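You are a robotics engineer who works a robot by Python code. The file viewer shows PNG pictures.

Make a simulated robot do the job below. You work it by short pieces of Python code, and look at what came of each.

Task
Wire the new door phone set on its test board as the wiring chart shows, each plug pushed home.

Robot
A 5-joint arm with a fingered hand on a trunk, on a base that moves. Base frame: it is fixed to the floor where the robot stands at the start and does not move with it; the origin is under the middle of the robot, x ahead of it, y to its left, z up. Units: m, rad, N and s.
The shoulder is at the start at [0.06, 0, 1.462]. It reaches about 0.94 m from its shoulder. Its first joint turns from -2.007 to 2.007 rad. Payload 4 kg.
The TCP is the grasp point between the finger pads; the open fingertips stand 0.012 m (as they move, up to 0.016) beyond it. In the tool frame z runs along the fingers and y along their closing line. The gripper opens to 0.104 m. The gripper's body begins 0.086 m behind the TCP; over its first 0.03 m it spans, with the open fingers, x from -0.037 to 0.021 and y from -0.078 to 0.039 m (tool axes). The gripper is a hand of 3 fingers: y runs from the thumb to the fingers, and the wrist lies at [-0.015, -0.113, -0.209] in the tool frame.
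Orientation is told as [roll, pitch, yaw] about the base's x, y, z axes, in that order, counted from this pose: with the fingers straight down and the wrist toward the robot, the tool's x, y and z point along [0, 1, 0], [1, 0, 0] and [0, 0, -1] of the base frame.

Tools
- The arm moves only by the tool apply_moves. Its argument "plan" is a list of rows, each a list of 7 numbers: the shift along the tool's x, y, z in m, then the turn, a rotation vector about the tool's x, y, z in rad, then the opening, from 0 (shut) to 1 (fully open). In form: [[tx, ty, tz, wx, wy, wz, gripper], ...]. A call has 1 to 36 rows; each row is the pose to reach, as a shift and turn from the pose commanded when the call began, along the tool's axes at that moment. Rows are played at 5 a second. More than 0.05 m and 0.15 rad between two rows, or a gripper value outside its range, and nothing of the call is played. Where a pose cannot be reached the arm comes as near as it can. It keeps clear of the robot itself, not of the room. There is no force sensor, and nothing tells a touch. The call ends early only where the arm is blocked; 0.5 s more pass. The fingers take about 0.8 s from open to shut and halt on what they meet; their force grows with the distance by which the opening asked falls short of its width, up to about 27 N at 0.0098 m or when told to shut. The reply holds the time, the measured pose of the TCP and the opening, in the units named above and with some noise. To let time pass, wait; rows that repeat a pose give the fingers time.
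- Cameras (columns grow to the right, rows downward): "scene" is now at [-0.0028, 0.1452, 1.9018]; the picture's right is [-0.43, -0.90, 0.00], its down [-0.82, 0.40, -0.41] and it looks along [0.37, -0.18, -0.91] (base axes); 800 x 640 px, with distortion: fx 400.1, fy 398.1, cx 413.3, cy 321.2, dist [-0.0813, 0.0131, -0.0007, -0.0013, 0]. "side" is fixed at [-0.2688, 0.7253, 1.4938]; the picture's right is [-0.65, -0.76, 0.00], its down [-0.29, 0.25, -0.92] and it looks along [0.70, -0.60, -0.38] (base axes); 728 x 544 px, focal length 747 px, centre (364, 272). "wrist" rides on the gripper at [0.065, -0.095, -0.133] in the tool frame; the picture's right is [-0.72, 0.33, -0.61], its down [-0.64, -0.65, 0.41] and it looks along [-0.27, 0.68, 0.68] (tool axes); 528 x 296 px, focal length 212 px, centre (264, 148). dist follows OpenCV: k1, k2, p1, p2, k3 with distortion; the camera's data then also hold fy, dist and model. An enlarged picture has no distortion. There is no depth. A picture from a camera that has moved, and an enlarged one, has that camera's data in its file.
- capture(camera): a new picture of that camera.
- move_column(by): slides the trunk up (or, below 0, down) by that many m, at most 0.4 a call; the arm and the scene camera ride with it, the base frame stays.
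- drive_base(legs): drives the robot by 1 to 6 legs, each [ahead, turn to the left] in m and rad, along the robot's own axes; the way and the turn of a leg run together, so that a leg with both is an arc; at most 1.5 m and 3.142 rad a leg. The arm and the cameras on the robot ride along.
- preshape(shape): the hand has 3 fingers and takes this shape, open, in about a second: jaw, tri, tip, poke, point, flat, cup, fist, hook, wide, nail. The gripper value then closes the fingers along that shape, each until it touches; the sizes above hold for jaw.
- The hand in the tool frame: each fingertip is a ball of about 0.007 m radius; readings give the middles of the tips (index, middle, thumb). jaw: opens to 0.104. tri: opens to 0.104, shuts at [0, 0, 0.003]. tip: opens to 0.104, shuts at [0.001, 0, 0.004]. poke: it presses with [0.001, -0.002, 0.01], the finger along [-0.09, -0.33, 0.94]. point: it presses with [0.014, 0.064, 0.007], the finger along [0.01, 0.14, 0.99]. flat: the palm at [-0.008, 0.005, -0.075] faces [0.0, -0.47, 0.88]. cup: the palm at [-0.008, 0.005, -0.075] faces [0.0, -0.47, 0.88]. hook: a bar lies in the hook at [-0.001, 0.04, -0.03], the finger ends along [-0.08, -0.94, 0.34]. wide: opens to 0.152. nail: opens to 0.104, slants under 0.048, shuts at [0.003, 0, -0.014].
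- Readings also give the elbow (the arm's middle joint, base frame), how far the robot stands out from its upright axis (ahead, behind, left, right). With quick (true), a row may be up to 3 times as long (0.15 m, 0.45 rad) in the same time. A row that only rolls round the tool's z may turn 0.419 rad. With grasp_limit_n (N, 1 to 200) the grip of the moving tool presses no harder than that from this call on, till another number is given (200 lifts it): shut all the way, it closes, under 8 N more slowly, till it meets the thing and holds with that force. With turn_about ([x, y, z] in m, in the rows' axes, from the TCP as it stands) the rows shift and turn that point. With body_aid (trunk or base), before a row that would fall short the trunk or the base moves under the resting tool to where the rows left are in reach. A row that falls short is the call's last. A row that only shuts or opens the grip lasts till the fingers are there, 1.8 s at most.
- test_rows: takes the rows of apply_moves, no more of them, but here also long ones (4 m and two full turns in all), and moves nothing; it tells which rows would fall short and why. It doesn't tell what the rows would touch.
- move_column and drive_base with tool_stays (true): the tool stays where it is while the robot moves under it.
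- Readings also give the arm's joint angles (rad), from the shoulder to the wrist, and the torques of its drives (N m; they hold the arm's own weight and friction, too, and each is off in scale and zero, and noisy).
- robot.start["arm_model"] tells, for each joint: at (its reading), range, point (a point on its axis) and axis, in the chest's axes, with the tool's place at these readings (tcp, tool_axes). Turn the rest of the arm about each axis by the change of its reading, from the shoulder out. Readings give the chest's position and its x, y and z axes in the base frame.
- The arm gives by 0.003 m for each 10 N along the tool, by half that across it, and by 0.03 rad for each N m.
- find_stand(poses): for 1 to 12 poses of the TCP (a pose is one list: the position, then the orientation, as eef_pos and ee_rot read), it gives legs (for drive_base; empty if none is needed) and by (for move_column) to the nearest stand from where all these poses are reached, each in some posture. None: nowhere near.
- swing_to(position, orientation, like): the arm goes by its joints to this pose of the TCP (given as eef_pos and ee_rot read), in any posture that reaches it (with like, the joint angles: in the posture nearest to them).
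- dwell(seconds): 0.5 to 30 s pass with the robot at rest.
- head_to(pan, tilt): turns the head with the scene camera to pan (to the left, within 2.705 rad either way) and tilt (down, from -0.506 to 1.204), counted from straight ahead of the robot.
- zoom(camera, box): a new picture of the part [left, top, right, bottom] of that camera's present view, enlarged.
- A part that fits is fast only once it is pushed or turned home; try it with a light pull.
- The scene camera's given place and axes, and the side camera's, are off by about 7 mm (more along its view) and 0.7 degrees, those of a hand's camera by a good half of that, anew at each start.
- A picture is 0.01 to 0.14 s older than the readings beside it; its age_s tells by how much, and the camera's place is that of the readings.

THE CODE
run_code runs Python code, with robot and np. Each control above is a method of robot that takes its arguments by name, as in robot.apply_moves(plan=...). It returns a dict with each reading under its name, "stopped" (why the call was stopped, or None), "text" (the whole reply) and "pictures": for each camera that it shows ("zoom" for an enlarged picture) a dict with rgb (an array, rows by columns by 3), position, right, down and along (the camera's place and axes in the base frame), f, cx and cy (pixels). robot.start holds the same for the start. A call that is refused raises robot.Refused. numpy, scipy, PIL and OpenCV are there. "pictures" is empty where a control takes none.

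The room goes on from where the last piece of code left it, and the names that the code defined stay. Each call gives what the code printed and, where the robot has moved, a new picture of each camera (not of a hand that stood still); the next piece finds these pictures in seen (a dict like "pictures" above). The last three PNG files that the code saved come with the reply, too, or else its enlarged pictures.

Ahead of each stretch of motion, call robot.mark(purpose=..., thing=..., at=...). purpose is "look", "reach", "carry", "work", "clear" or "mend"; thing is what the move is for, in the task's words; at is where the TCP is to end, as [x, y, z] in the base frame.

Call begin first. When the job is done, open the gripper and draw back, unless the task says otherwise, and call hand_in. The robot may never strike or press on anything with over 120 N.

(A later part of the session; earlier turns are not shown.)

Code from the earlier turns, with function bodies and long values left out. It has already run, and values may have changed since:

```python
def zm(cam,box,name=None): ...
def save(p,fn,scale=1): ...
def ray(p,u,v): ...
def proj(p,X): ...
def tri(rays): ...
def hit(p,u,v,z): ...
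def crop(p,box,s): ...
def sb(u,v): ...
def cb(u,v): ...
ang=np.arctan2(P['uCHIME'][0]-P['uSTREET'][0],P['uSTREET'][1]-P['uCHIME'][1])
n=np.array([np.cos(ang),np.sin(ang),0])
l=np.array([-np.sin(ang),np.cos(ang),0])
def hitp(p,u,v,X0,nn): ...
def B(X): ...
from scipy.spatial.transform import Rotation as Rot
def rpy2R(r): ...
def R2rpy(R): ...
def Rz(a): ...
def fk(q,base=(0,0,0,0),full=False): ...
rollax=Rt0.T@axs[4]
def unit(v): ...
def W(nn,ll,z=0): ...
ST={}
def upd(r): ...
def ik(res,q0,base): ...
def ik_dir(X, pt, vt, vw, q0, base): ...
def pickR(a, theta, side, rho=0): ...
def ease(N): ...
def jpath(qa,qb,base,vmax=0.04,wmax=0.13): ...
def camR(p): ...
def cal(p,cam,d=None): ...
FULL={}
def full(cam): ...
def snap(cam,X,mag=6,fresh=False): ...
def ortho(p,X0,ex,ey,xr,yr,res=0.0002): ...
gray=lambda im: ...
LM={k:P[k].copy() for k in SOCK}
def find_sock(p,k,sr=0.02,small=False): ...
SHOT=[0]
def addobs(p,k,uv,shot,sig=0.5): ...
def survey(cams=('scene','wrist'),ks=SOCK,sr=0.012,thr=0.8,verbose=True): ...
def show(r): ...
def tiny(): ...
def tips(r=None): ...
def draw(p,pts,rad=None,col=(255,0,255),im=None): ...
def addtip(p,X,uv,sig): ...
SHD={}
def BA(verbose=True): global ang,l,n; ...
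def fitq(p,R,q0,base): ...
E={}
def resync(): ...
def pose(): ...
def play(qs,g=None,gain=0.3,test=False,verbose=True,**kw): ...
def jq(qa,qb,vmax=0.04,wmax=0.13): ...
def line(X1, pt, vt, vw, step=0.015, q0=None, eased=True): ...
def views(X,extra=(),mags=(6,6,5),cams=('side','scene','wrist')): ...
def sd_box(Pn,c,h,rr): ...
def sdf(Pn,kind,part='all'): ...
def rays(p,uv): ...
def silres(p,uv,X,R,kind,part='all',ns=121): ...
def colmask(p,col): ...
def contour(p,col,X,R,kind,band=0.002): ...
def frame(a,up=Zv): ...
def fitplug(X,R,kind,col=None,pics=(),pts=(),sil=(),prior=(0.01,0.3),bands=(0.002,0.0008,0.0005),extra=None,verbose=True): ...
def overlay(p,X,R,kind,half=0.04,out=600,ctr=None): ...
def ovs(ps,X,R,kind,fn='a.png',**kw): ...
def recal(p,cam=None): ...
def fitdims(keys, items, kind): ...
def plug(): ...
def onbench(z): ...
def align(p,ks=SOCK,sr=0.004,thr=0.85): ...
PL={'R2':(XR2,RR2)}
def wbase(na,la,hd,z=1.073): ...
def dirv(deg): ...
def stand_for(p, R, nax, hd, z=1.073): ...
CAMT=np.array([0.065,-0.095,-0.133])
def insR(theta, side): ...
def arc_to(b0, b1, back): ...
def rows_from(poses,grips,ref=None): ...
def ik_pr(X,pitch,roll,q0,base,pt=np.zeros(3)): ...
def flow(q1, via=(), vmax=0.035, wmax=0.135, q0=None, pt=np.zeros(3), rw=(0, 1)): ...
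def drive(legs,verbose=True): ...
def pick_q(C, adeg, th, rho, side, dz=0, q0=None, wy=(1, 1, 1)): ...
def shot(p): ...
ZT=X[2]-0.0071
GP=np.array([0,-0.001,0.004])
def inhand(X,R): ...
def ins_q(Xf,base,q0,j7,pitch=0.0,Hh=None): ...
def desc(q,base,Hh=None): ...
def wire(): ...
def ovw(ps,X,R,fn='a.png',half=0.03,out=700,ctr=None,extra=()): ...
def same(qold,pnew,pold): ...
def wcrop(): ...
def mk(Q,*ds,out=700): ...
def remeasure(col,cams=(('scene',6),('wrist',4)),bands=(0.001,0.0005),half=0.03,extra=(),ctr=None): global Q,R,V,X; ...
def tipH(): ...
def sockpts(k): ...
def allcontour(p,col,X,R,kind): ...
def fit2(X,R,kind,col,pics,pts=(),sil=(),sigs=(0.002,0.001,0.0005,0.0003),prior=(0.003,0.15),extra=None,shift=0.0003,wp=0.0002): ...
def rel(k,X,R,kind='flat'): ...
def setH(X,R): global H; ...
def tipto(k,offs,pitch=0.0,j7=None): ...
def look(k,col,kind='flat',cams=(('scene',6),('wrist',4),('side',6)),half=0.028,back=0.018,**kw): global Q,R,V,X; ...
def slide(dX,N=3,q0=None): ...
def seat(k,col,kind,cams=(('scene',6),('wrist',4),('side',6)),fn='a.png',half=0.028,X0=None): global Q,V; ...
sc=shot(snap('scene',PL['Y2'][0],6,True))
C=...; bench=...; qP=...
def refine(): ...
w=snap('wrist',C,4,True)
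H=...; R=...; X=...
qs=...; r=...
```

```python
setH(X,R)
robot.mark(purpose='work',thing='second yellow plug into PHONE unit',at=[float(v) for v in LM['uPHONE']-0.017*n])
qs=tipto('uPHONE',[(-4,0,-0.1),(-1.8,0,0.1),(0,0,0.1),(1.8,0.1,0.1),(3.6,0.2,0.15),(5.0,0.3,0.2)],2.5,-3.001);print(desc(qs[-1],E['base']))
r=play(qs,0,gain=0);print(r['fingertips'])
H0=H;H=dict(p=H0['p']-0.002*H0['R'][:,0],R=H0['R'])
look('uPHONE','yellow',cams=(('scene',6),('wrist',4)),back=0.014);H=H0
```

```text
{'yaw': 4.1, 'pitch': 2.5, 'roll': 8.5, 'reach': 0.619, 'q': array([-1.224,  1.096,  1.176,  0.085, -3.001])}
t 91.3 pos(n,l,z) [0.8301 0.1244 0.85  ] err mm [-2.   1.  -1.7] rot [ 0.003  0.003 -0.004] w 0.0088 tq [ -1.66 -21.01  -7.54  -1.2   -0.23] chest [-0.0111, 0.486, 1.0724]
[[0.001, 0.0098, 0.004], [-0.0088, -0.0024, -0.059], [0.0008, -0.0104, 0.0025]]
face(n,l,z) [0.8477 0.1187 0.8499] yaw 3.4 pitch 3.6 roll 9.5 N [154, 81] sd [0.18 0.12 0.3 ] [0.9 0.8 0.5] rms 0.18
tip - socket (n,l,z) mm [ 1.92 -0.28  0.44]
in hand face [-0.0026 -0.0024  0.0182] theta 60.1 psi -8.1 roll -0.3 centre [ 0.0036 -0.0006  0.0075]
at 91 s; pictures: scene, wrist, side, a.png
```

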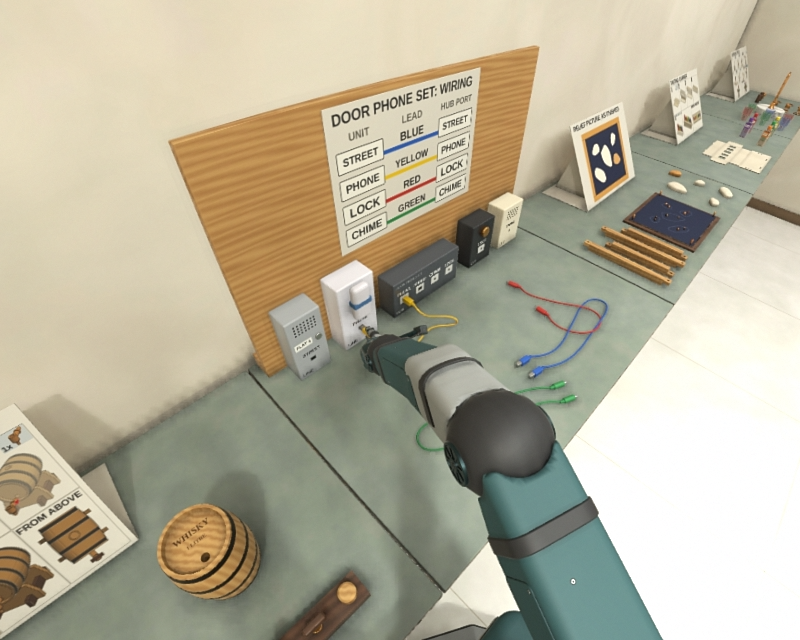

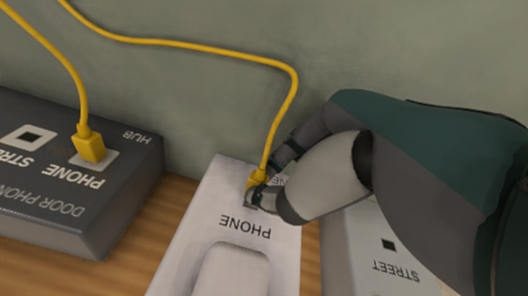

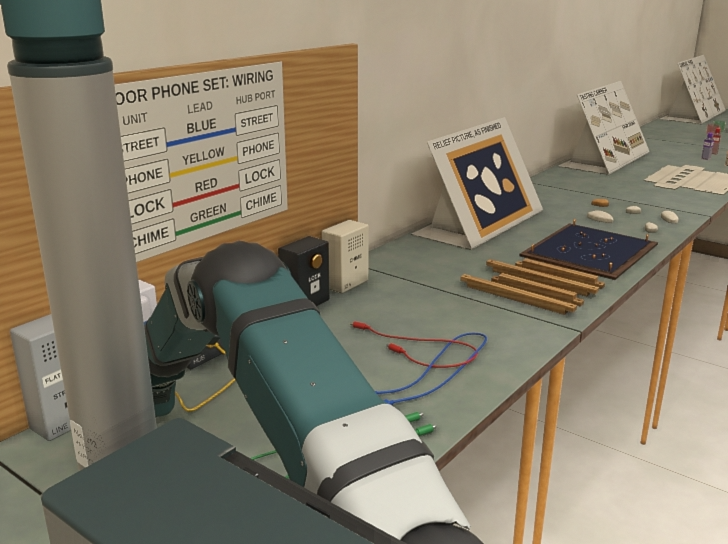

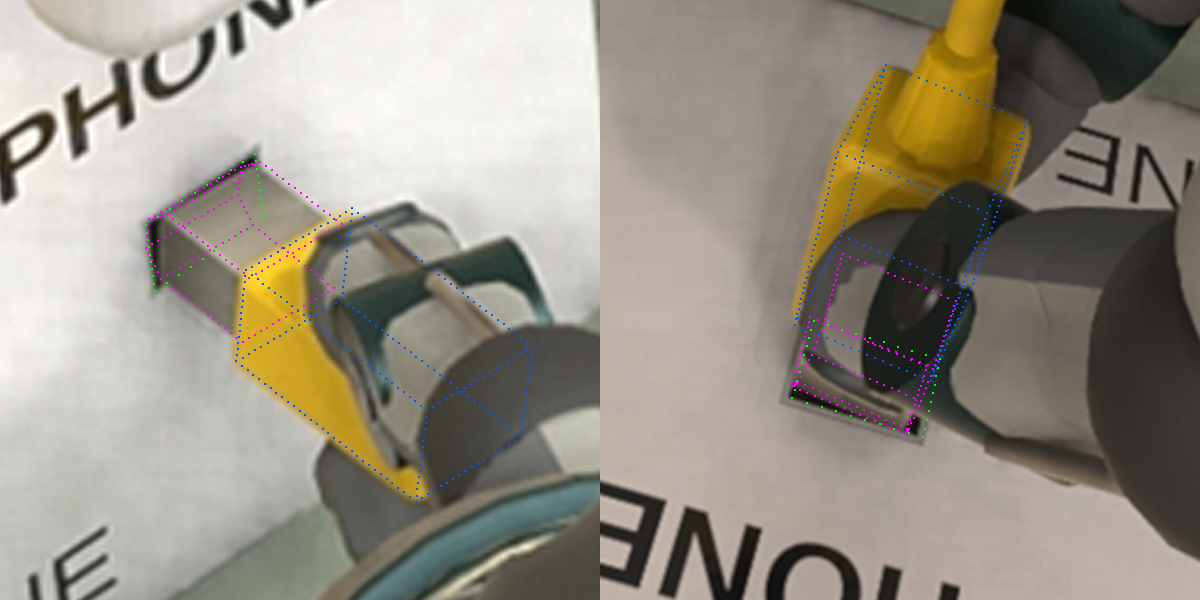

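```python
qs=tipto('uPHONE',[(7,0.6,0.4),(9,0.9,0.6),(10.5,1.1,0.8)],2.5,-3.001)
r=play(qs,0,gain=0);print(r['fingertips'])
H=dict(p=H0['p']-0.006*H0['R'][:,0],R=H0['R'])
look('uPHONE','yellow',cams=(('scene',6),('wrist',4)),back=0.014);H=H0
```

```text
t 92.4 pos(n,l,z) [0.8307 0.124  0.8508] err mm [-6.7 -0.1 -1.5] rot [ 0.002  0.002 -0.003] w 0.009 tq [ -1.93 -23.02  -9.88  -2.3   -0.48] chest [-0.0107, 0.4856, 1.072]
[[0.0007, 0.0106, 0.0045], [-0.0088, -0.0024, -0.059], [0.0017, -0.0109, 0.0014]]
face(n,l,z) [0.8469 0.1197 0.8513] yaw 1.2 pitch 3.2 roll 7.8 N [149, 73] sd [0.21 0.13 0.34] [1.  0.9 0.5] rms 0.17
tip - socket (n,l,z) mm [1.16 0.28 1.75]
in hand face [-0.0032 -0.0026  0.0162] theta 62.6 psi -8.1 roll 1.2 centre [ 0.0025 -0.0008  0.0052]
at 92 s; pictures: scene, wrist, side, a.png
```

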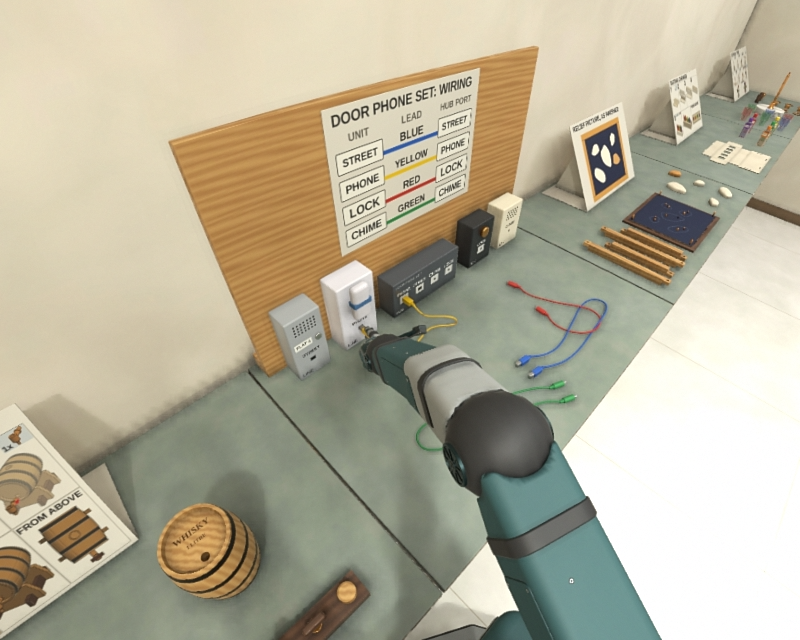

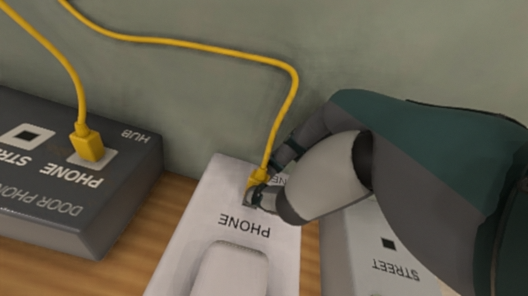

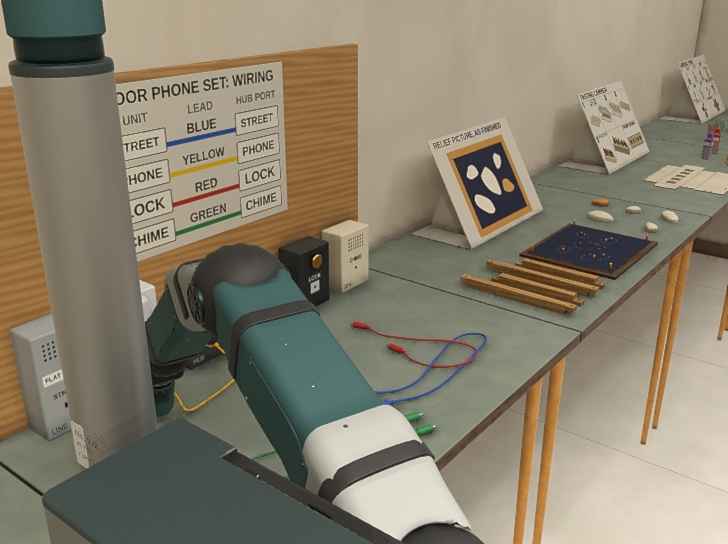

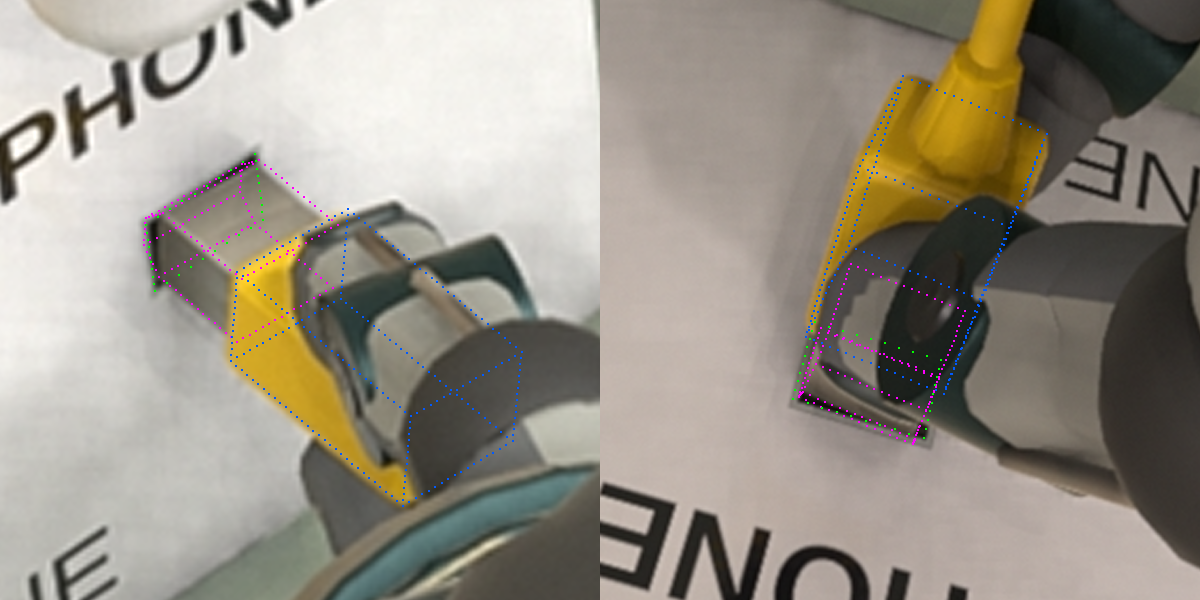

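```python
H=dict(p=H0['p']-0.0012*H0['R'][:,0],R=H0['R'])
qs=tipto('uPHONE',[(6,0.4,0.3)],3.5,-3.001)+tipto('uPHONE',[(4.5,0.2,0)],5,-3.001)+tipto('uPHONE',[(4.5,0.2,-0.3),(5,0.2,-0.9),(5.5,0.2,0.3),(6,0.2,-0.9),(6.5,0.2,0.2),(6.5,0.2,-0.3)],6.5,-3.001)
p_,R_=fk(qs[-1],E['base']);print(desc(qs[-1],E['base']),'knuckle z',[(p_+R_@np.array(v))[2].round(4) for v in([0.024,0.041,-0.07],[-0.028,0.041,-0.07],[0.021,0.039,-0.116])])
r=play(qs,0,gain=0,grasp_limit_n=12);print(r['fingertips'])
H1=H;H=dict(p=H1['p']-0.004*H1['R'][:,0],R=H1['R'])
look('uPHONE','yellow',cams=(('scene',6),('wrist',4)),back=0.014);H=H1
```

```text
{'yaw': 4.3, 'pitch': 6.5, 'roll': 6.7, 'reach': 0.614, 'q': array([-1.226,  1.109,  1.209, -0.038, -3.001])} knuckle z [np.float64(0.8105), np.float64(0.816), np.float64(0.8159)]
t 94.4 pos(n,l,z) [0.8321 0.1236 0.8461] err mm [-2.6  0.3 -2.9] rot [ 0.     0.001 -0.004] w 0.0096 tq [ -0.57 -20.88  -7.17  -1.1   -0.26] chest [-0.0104, 0.4857, 1.0719]
[[0.0017, 0.0102, 0.0045], [-0.0088, -0.0024, -0.059], [0.0, -0.0123, 0.002]]
face(n,l,z) [0.8491 0.1199 0.8504] yaw 0.4 pitch 6.8 roll -0.4 N [122, 80] sd [0.16 0.09 0.29] [0.9 1.  0.3] rms 0.16
tip - socket (n,l,z) mm [3.27 0.28 1.68]
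in hand face [-0.0043 -0.005   0.0167] theta 63.4 psi -7.7 roll 7.6 centre [ 0.0012 -0.0033  0.0056]
at 94 s; pictures: scene, wrist, side, a.png
```

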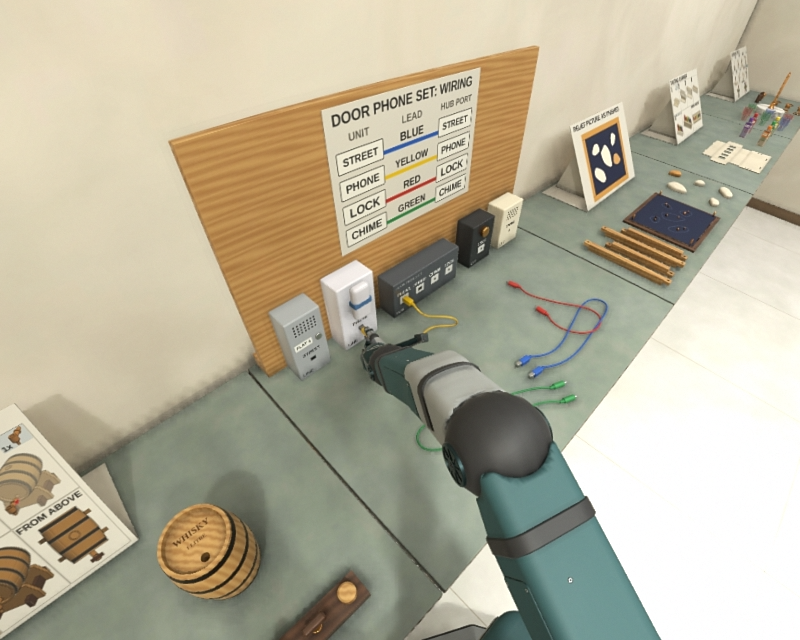

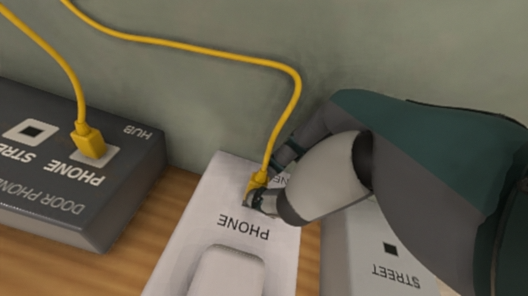

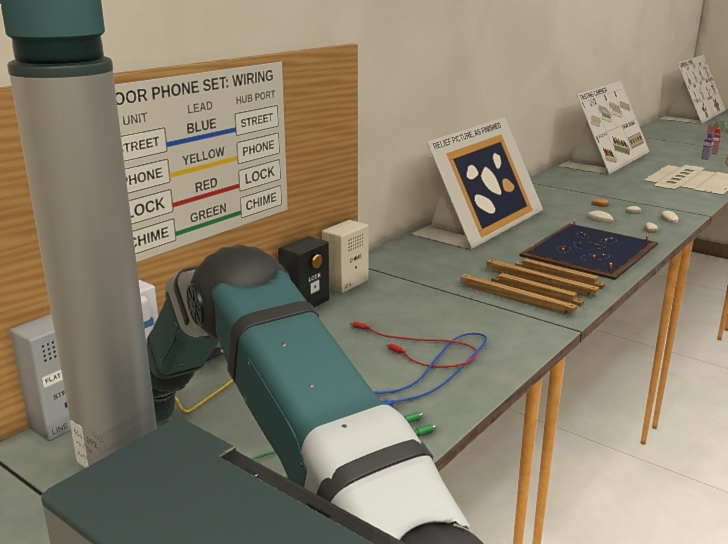

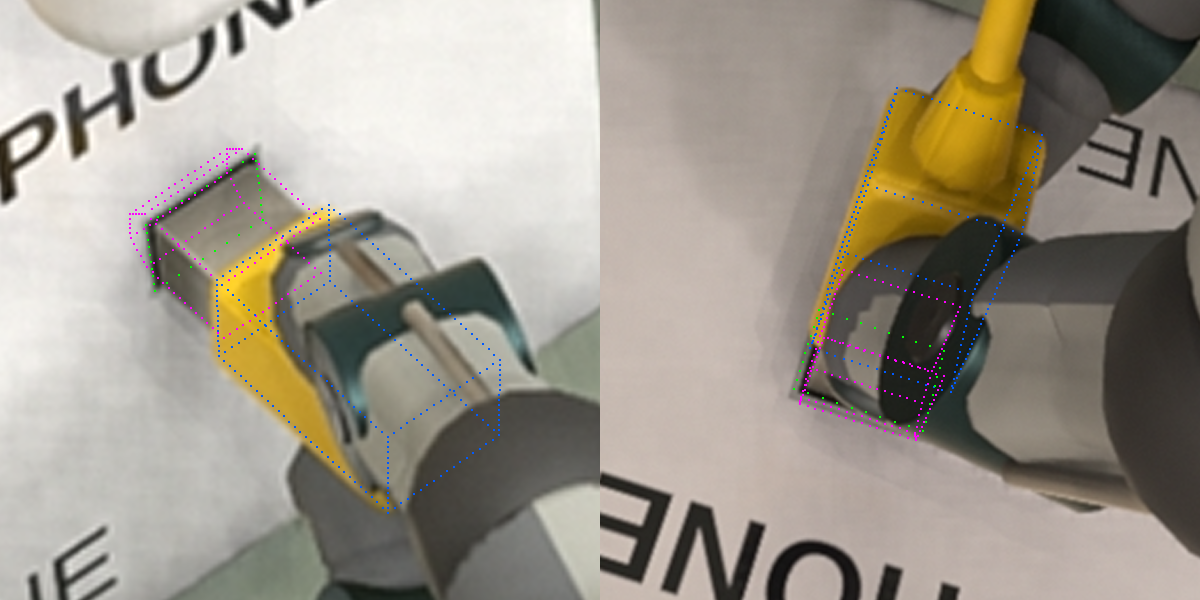

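```python
qs=[]
for o,pt in[((6.8,0.2,-0.2),5),((8,0.3,-0.1),3.5),((11,0.4,0),2),((14,0.5,0.1),1.2),((17,0.6,0.2),0.8),((20,0.7,0.2),0.5),((22.5,0.8,0.2),0.5)]: qs+=tipto('uPHONE',[o],pt,-3.001)
r=play(qs,0,gain=0,grasp_limit_n=25);print(r['fingertips'])
H=dict(p=H1['p']-0.0095*H1['R'][:,0],R=H1['R']@Rot.from_euler('x',-8,degrees=True).as_matrix())
look('uPHONE','yellow',cams=(('scene',6),('wrist',4)),back=0.012);H=H1
```

```text
t 96.1 pos(n,l,z) [0.8424 0.124  0.851 ] err mm [-8.3  0.4 -1.9] rot [-0.001 -0.005 -0.001] w 0.0087 tq [ -4.63 -24.27 -10.14  -2.94  -0.43] chest [-0.0123, 0.4851, 1.0727]
[[0.0017, 0.0102, 0.0045], [-0.0088, -0.0024, -0.059], [-0.0002, -0.0115, 0.0024]]
face(n,l,z) [0.8588 0.1194 0.8504] yaw -0.1 pitch -1.1 roll 2.7 N [103, 75] sd [0.2  0.11 0.28] [1.1 1.  0.5] rms 0.2
tip - socket (n,l,z) mm [13.03 -0.34 -0.16]
in hand face [-0.0028 -0.0021  0.0167] theta 64.7 psi -5.8 roll 6.6 centre [ 0.0025 -0.0009  0.0054]
at 96 s; pictures: scene, wrist, side, a.png
```

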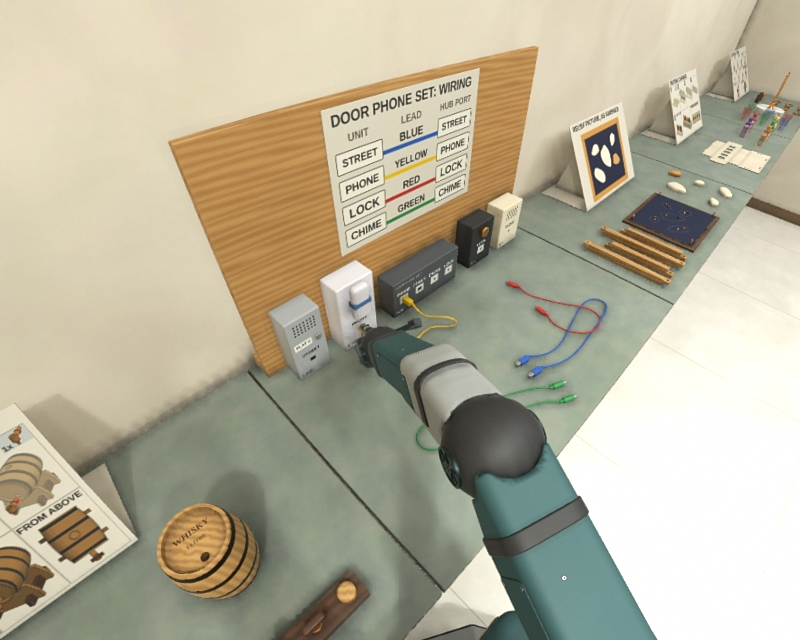

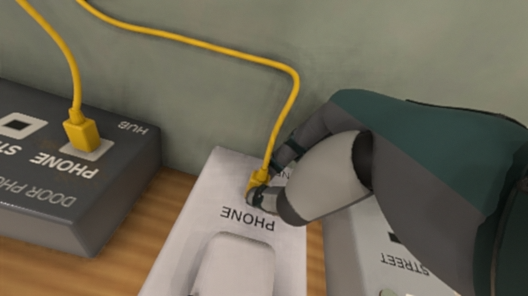

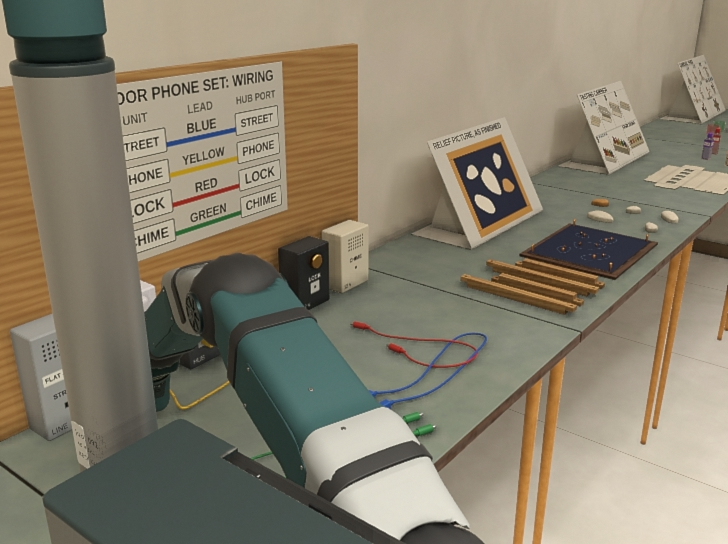

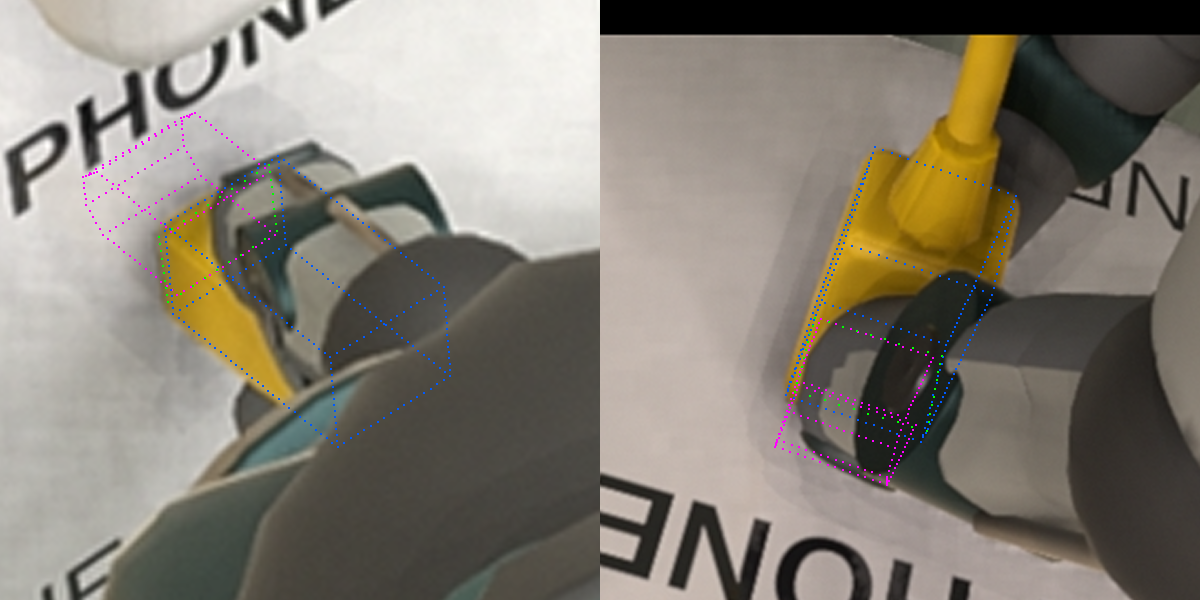

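```python
qs=tipto('uPHONE',[(18,1.0,0.2),(14,1.3,0.2),(10.8,1.5,0.2)],0.5,-3.001)
r=play(qs,0,gain=0)
H=dict(p=H1['p']+0.002*H1['R'][:,0],R=H1['R']@Rot.from_euler('x',-8,degrees=True).as_matrix())
v=look('uPHONE','yellow',cams=(('scene',6),('wrist',4)),back=0.012);H=H1
if v[0]>12.0:
    p_,R_=pose()
    robot.mark(purpose='clear',thing='yellow plug in PHONE unit',at=[float(v) for v in p_-0.06*R_[:,2]])
    q1_=slide(0.002*n,1)
    qs=q1_*2+slide(-0.055*R_[:,2]+0.012*l+[0,0,0.003],4,q1_[-1])
    r=play(qs,[0.2,0.25]+[0.25]*4,gain=0.3)
    survey(('wrist','scene'),sr=0.005,verbose=False);BA(False);refine()
    seat('uPHONE','yellow','flat',cams=(('scene',6),('wrist',4)))
    Xg=W(0.67,-0.295,0.807)
    V={c:shot(snap(c,Xg,6,True)) for c in('side','scene')}
    save(V['side'],'b.png');save(V['scene'],'c.png')
```

```text
t 96.9 pos(n,l,z) [0.8409 0.1244 0.8506] err mm [ 1.9 -0.1 -2.3] rot [-0.002 -0.006  0.002] w 0.0083 tq [ -0.74 -21.04  -5.33  -0.31  -0.27] chest [-0.0089, 0.4858, 1.0715]
face(n,l,z) [0.8571 0.1206 0.8529] yaw -0.1 pitch 2.3 roll 2.3 N [116, 68] sd [0.17 0.1  0.28] [1.1 1.1 0.4] rms 0.23
tip - socket (n,l,z) mm [11.34  0.92  3.18]
in hand face [-0.0038 -0.0048  0.0156] theta 64.1 psi -9.1 roll 6.9 centre [ 0.0016 -0.0028  0.0045]
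at 97 s; pictures: scene, wrist, side, a.png
```

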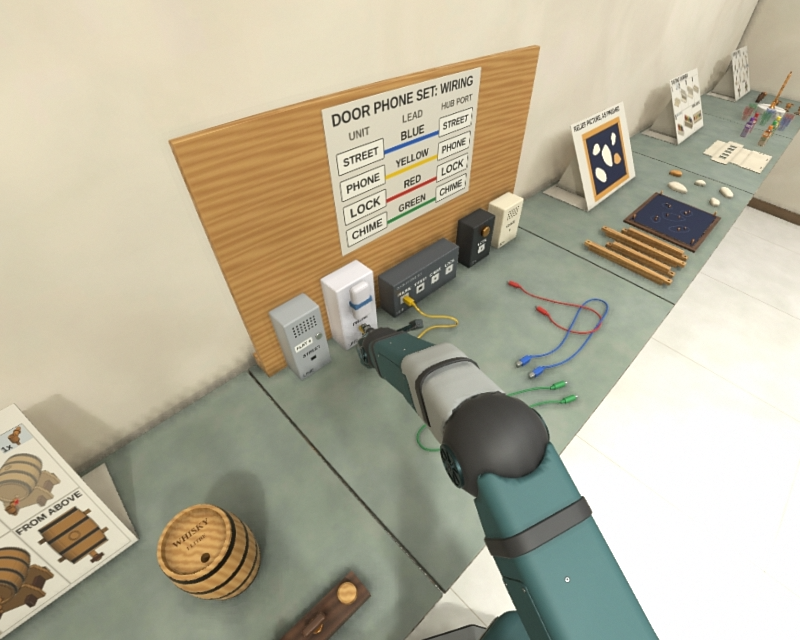

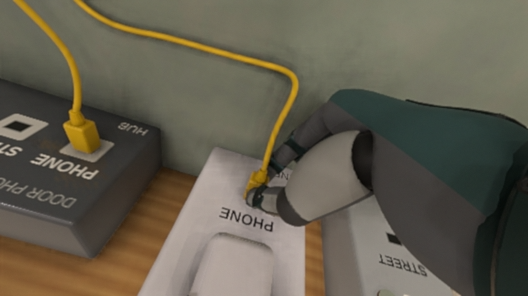

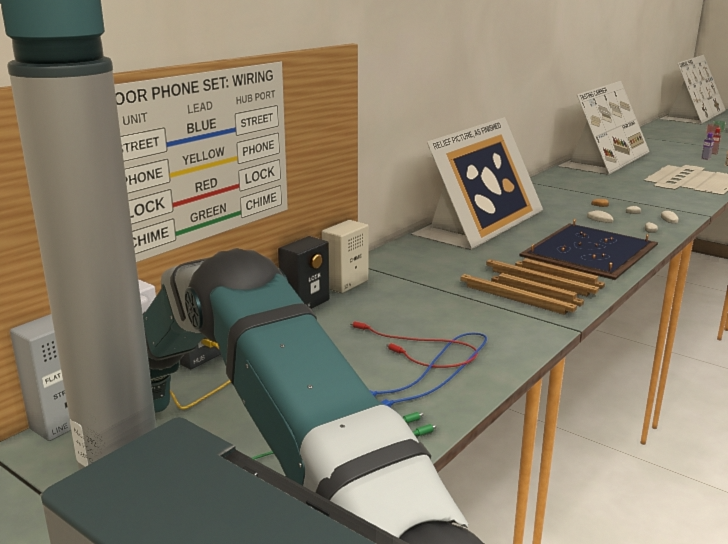

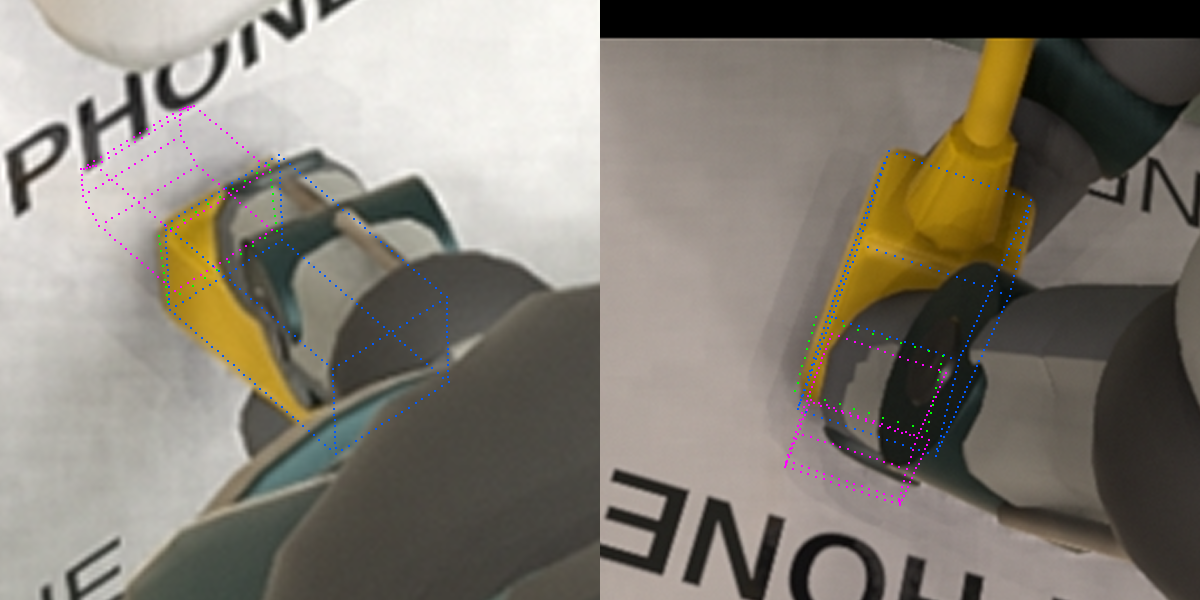

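```python
p_,R_=pose()
robot.mark(purpose='clear',thing='yellow plug in PHONE unit',at=[float(v) for v in p_-0.06*R_[:,2]])
q1_=slide(0.002*n,1)
qs=q1_*2+slide(-0.055*R_[:,2]+0.012*l+[0,0,0.003],4,q1_[-1])
r=play(qs,[0.2,0.25]+[0.25]*4,gain=0.3)
survey(('wrist','scene'),sr=0.005,verbose=True);BA(False);refine()
seat('uPHONE','yellow','flat',cams=(('scene',6),('wrist',4)))
Xg=W(0.67,-0.295,0.807)
V={c:shot(snap(c,Xg,6,True)) for c in('side','scene')}
save(V['side'],'b.png');save(V['scene'],'c.png')
```

```text
t 99.1 pos(n,l,z) [0.7937 0.1587 0.8641] err mm [ 1.8 -0.3 -1.8] rot [ 0.    -0.001 -0.004] w 0.0286 tq [  0.29 -19.58  -6.06  -0.54  -0.18] chest [-0.0091, 0.4861, 1.0716]
wrist uSTREET:0.93(1.3,0.7) uPHONE:0.62(1.4,0.6) hPHONE:0.66(1.6,0.6) hSTREET:0.50(1.7,0.6)
scene uSTREET:0.98(0.1,0.1) uPHONE:0.63(0.2,0.1) hPHONE:0.69(0.1,-0.0) hSTREET:0.97(0.0,0.0) hCHIME:0.97(0.2,0.2) hLOCK:0.97(0.2,0.1) uLOCK:0.97(0.3,-0.0) uCHIME:0.95(0.2,0.1)
refined by [ 0.9 -0.6 -1.1]
face(n,l,z) [0.8581 0.12   0.8509] yaw -0.5 pitch -2.1 roll 0.7 N [126, 116] sd [0.17 0.08 0.17] [0.7 0.6 0.3] rms 0.25
uPHONE gap mm 1.09 l 0.33 z 0.67
at 99 s; pictures: scene, wrist, side, a.png, b.png, c.png
```

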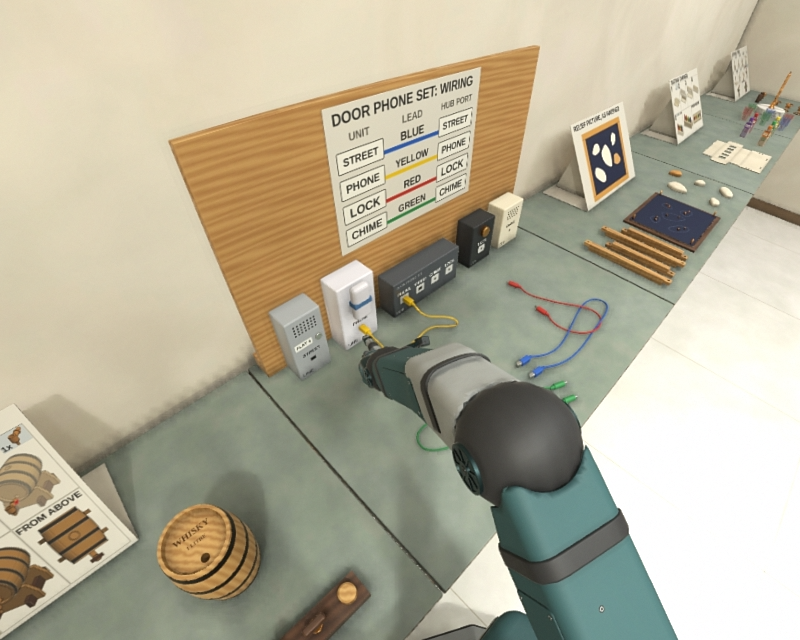

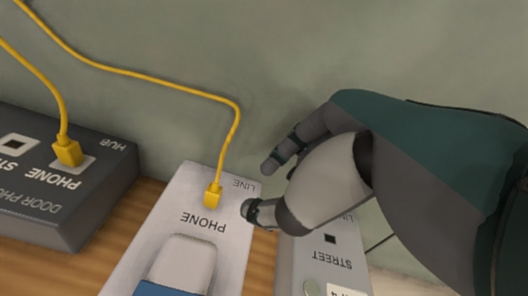

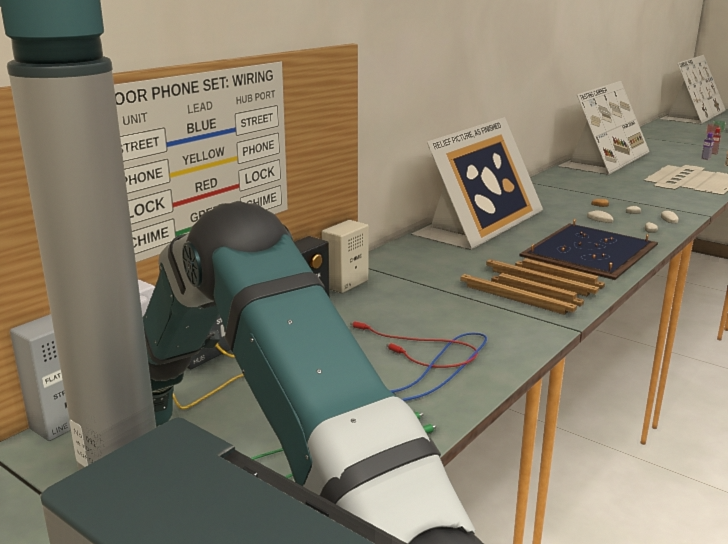

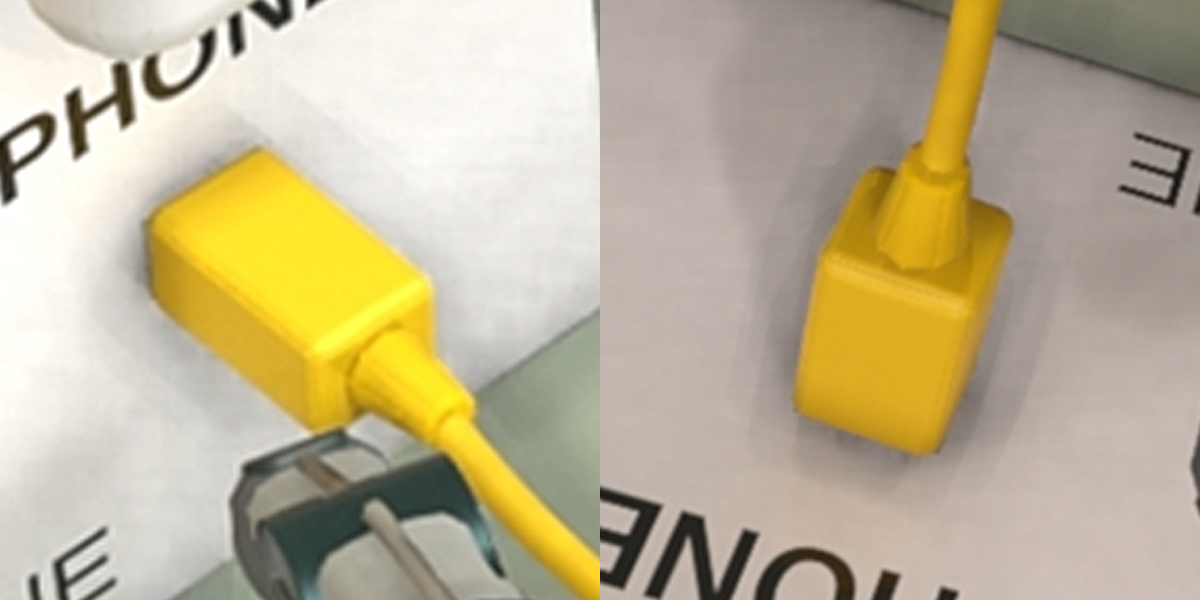

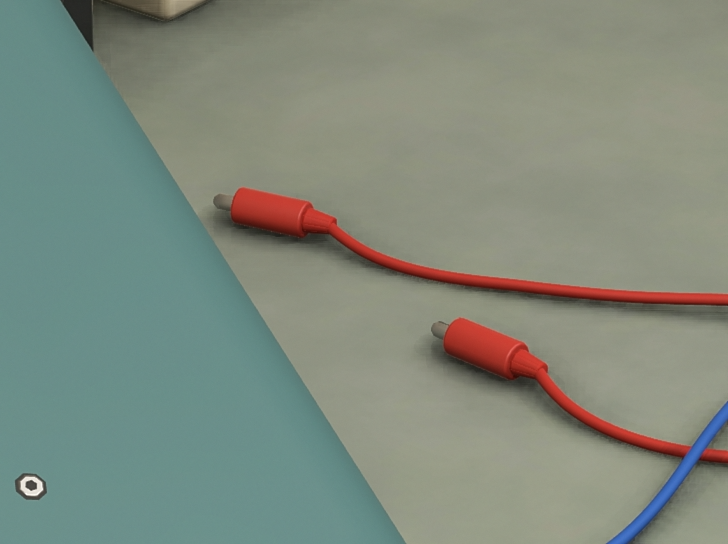

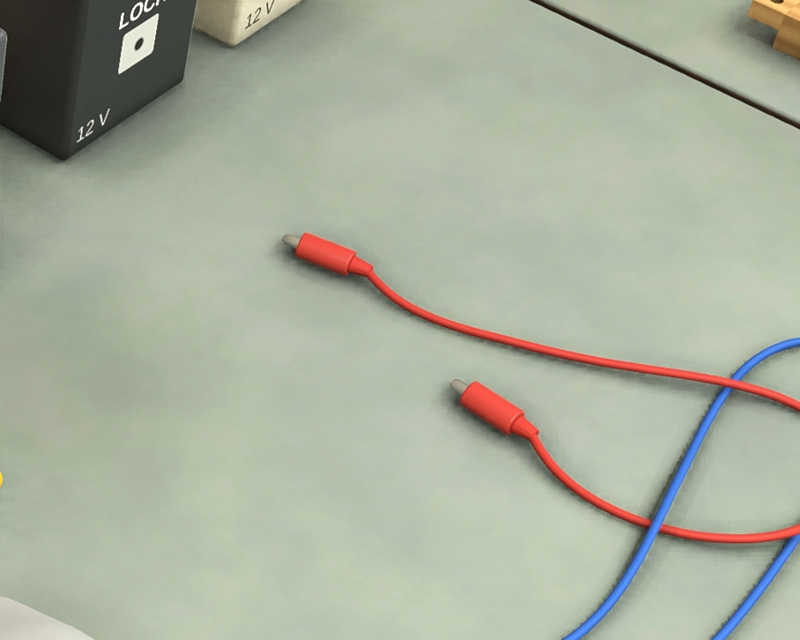

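```python
def fitround(col,pa,pb,ua,ub):
    Xb_=tri([ray(pa,*ua[0]),ray(pb,*ub[0])])[0];Xe=tri([ray(pa,*ua[1]),ray(pb,*ub[1])])[0];aa=unit(np.r_[(Xb_-Xe)[:2],0])
    return fit2(Xb_-0.0068*aa,frame(aa),'round',col,[pa,pb],extra=bench('round'))
PL['R1']=fitround('red',V['side'],V['scene'],((440,329),(541,374)),((458,386),(534,434)))
PL['R2']=fitround('red',V['side'],V['scene'],((221,201),(333,226)),((290,240),(371,270)))
def pdir(k): a_=PL[k][1][:,0];return np.degrees(np.arctan2(a_@l,a_@n))
def round_ins(k,Rp,a_,base,q0,depth=0.008):
    at=Rp.T@a_;q,e=ik_dir(LM[k]+depth*n,GP+0.014*at,at,n,q0,base);p,R,J=fk(q,base,True)
    return round(e,4),round(float(np.linalg.norm(J[3]-J[1])),3),q.round(2),'cam',B(p+R@CAMT),'ytool_z',R[2,1].round(2)
for k,s in(('R1','hLOCK'),('R2','uLOCK')):
    X,R=PL[k];C=X-0.014*R[:,0];a_=dirv(pdir(k))
    for th in(40,45,50,55,60):
        Rp=pickR(a_,np.radians(th),1);pp=C-Rp@GP;st=stand_for(pp,Rp,0.084,-90)
        print(k,th,np.round(st,3),round_ins(s,Rp,a_,wbase(0.084,st[0],-90),np.array([-1,1.2,1,0.2,1.7])))
tiny()
```

```text
face(n,l,z) [ 0.6213 -0.2788  0.8073] yaw -3.0 pitch 0.6 roll 0.0 N [71, 157] sd [0.19 0.28 0.25] [8.6 0.7 0.9] rms 0.21
face(n,l,z) [ 0.7359 -0.3092  0.8071] yaw 13.1 pitch 0.6 roll 0.0 N [145, 151] sd [0.21 0.28 0.22] [8.6 0.6 0.9] rms 0.23
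R1 40 [  0.398   0.635 -52.491] (np.float64(0.042), 0.698, array([-0.92,  1.64,  0.21,  0.1 ,  0.98]), 'cam', array([ 0.741, -0.074,  0.969]), 'ytool_z', np.float64(0.19))
R1 45 [  0.338   0.583 -49.777] (np.float64(0.0182), 0.698, array([-0.98,  1.59,  0.21,  0.38,  1.29]), 'cam', array([ 0.768, -0.121,  0.998]), 'ytool_z', np.float64(-0.16))
R1 50 [  0.292   0.546 -47.484] (np.float64(0.0014), 0.698, array([-1.02,  1.56,  0.21,  0.55,  1.47]), 'cam', array([ 0.787, -0.151,  1.012]), 'ytool_z', np.float64(-0.36))
R1 55 [  0.257   0.518 -45.567] (np.float64(0.0), 0.676, array([-1.06,  1.32,  0.72,  0.26,  1.58]), 'cam', array([ 0.778, -0.157,  1.009]), 'ytool_z', np.float64(-0.4))
R1 60 [  0.23    0.499 -43.982] (np.float64(0.0), 0.656, array([-1.09,  1.24,  0.91,  0.1 ,  1.68]), 'cam', array([ 0.767, -0.161,  1.004]), 'ytool_z', np.float64(-0.45))
R2 40 [  0.17    0.593 -36.468] (np.float64(0.0178), 0.698, array([-1.  ,  1.56,  0.21,  0.51,  1.31]), 'cam', array([ 0.781, -0.275,  1.007]), 'ytool_z', np.float64(-0.24))
R2 45 [  0.125   0.562 -33.754] (np.float64(0.0022), 0.698, array([-1.05,  1.54,  0.21,  0.66,  1.46]), 'cam', array([ 0.798, -0.299,  1.017]), 'ytool_z', np.float64(-0.39))
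R2 50 [  0.09    0.539 -31.461] (np.float64(0.0), 0.676, array([-1.09,  1.29,  0.72,  0.37,  1.56]), 'cam', array([ 0.79 , -0.305,  1.015]), 'ytool_z', np.float64(-0.43))
R2 55 [  0.062   0.523 -29.543] (np.float64(0.0), 0.655, array([-1.12,  1.21,  0.92,  0.2 ,  1.67]), 'cam', array([ 0.778, -0.309,  1.011]), 'ytool_z', np.float64(-0.47))
R2 60 [  0.04    0.512 -27.959] (np.float64(0.0), 0.639, array([-1.15,  1.17,  1.04,  0.07,  1.77]), 'cam', array([ 0.767, -0.313,  1.006]), 'ytool_z', np.float64(-0.51))
at 99 s; pictures: t.png
```

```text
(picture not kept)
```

```python
def gohover(pp,Rp,bA,q0,up=0.11,via=(),g=None,back=0.02,rw=(0.05,1)):
    global qP
    qP,e=fitq(pp,Rp,q0,bA);assert e<2e-3,e
    d=unit(np.r_[(Rp@rollax)[:2],0])
    qH,e=ik_pr(pp+[0,0,up]-back*d,qP[1:4].sum(),qP[4],qP,bA)
    qs=flow(qH,via,vmax=0.04,wmax=0.138,rw=rw)
    ps=[fk(q,E['base']) for q in qs]
    print(len(qs),'end',B(ps[-1][0]),'min cam z',round(min((p+R@CAMT)[2] for p,R in ps),3),'max n',round(max(max(p@n,(p+R@CAMT)@n) for p,R in ps),3))
    g=E['g'] if g is None else g
    t=play(qs[:36],g,test=True)
    assert t.startswith('every'),t
    r=play(qs[:36],g)
    if len(qs)>36: r=play(qs[36:],g)
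    return r
X,R=PL['R1'];C=X-0.014*R[:,0]
Rp=pickR(dirv(pdir('R1')),np.radians(55),1);pp=C-Rp@GP;la=stand_for(pp,Rp,0.084,-90)[0]
robot.mark(purpose='reach',thing='red lead plug',at=[float(v) for v in pp])
p_,R_=pose()
r=gohover(pp,Rp,wbase(0.084,la,-90.18),np.array([-0.8,0.9,1.8,-0.6,1.2]),via=[p_-0.06*n+[0,0,0.12]],g=0.25)
def basel(): return E['base'][:2]@n[:2],E['base'][:2]@l[:2],np.degrees(E['base'][2]-ang)
r=drive([[float(basel()[1]-la),0]])
survey(('wrist','scene'),sr=0.008,verbose=True);BA(False);refine()
pics=[shot(snap(c,C,m,True)) for c,m in(('wrist',4),('scene',6))]+[recal(V['side']),V['scene']]
X,R=PL['R1']=fit2(*PL['R1'],'round','red',[pics[0],pics[2],pics[3]],extra=bench('round'));ovs(pics[:2],X,R,'round',half=0.04,out=500)
```

```text
35 end [ 0.59  -0.044  0.92 ] min cam z 0.982 max n 0.787
t 106.7 pos(n,l,z) [ 0.5894 -0.0422  0.919 ] err mm [-0.6  1.7 -0.6] rot [-0.     0.002 -0.   ] w 0.0286 tq [  1.08 -17.16  -5.01  -0.99  -0.14] chest [-0.0093, 0.4861, 1.0716]
t 108.4 base(n,l) 0.08364221280961771 0.26407680745629786 hd -90.13666126488822 stopped None [0.564, 0.286, 0.522, 0.326] [] w 0.0286
wrist hLOCK:0.98(0.8,-0.9) uLOCK:0.99(0.7,-0.9) uCHIME:0.97(0.7,-1.0)
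scene uSTREET:0.98(0.0,0.1) uPHONE:0.58(0.1,0.1) hPHONE:0.71(0.2,0.1) hSTREET:0.97(0.2,0.2) hCHIME:0.98(0.2,-0.1) hLOCK:0.98(0.2,0.1) uLOCK:0.98(0.4,0.1) uCHIME:0.97(0.2,-0.1)
refined by [ 0.1 -0.9  0.6]
face(n,l,z) [ 0.6209 -0.2782  0.8077] yaw -3.5 pitch 0.1 roll 0.0 N [76, 65, 142] sd [0.11 0.16 0.18] [8.6 0.6 0.5] rms 0.24
at 108 s; pictures: scene, wrist, side, a.png
```

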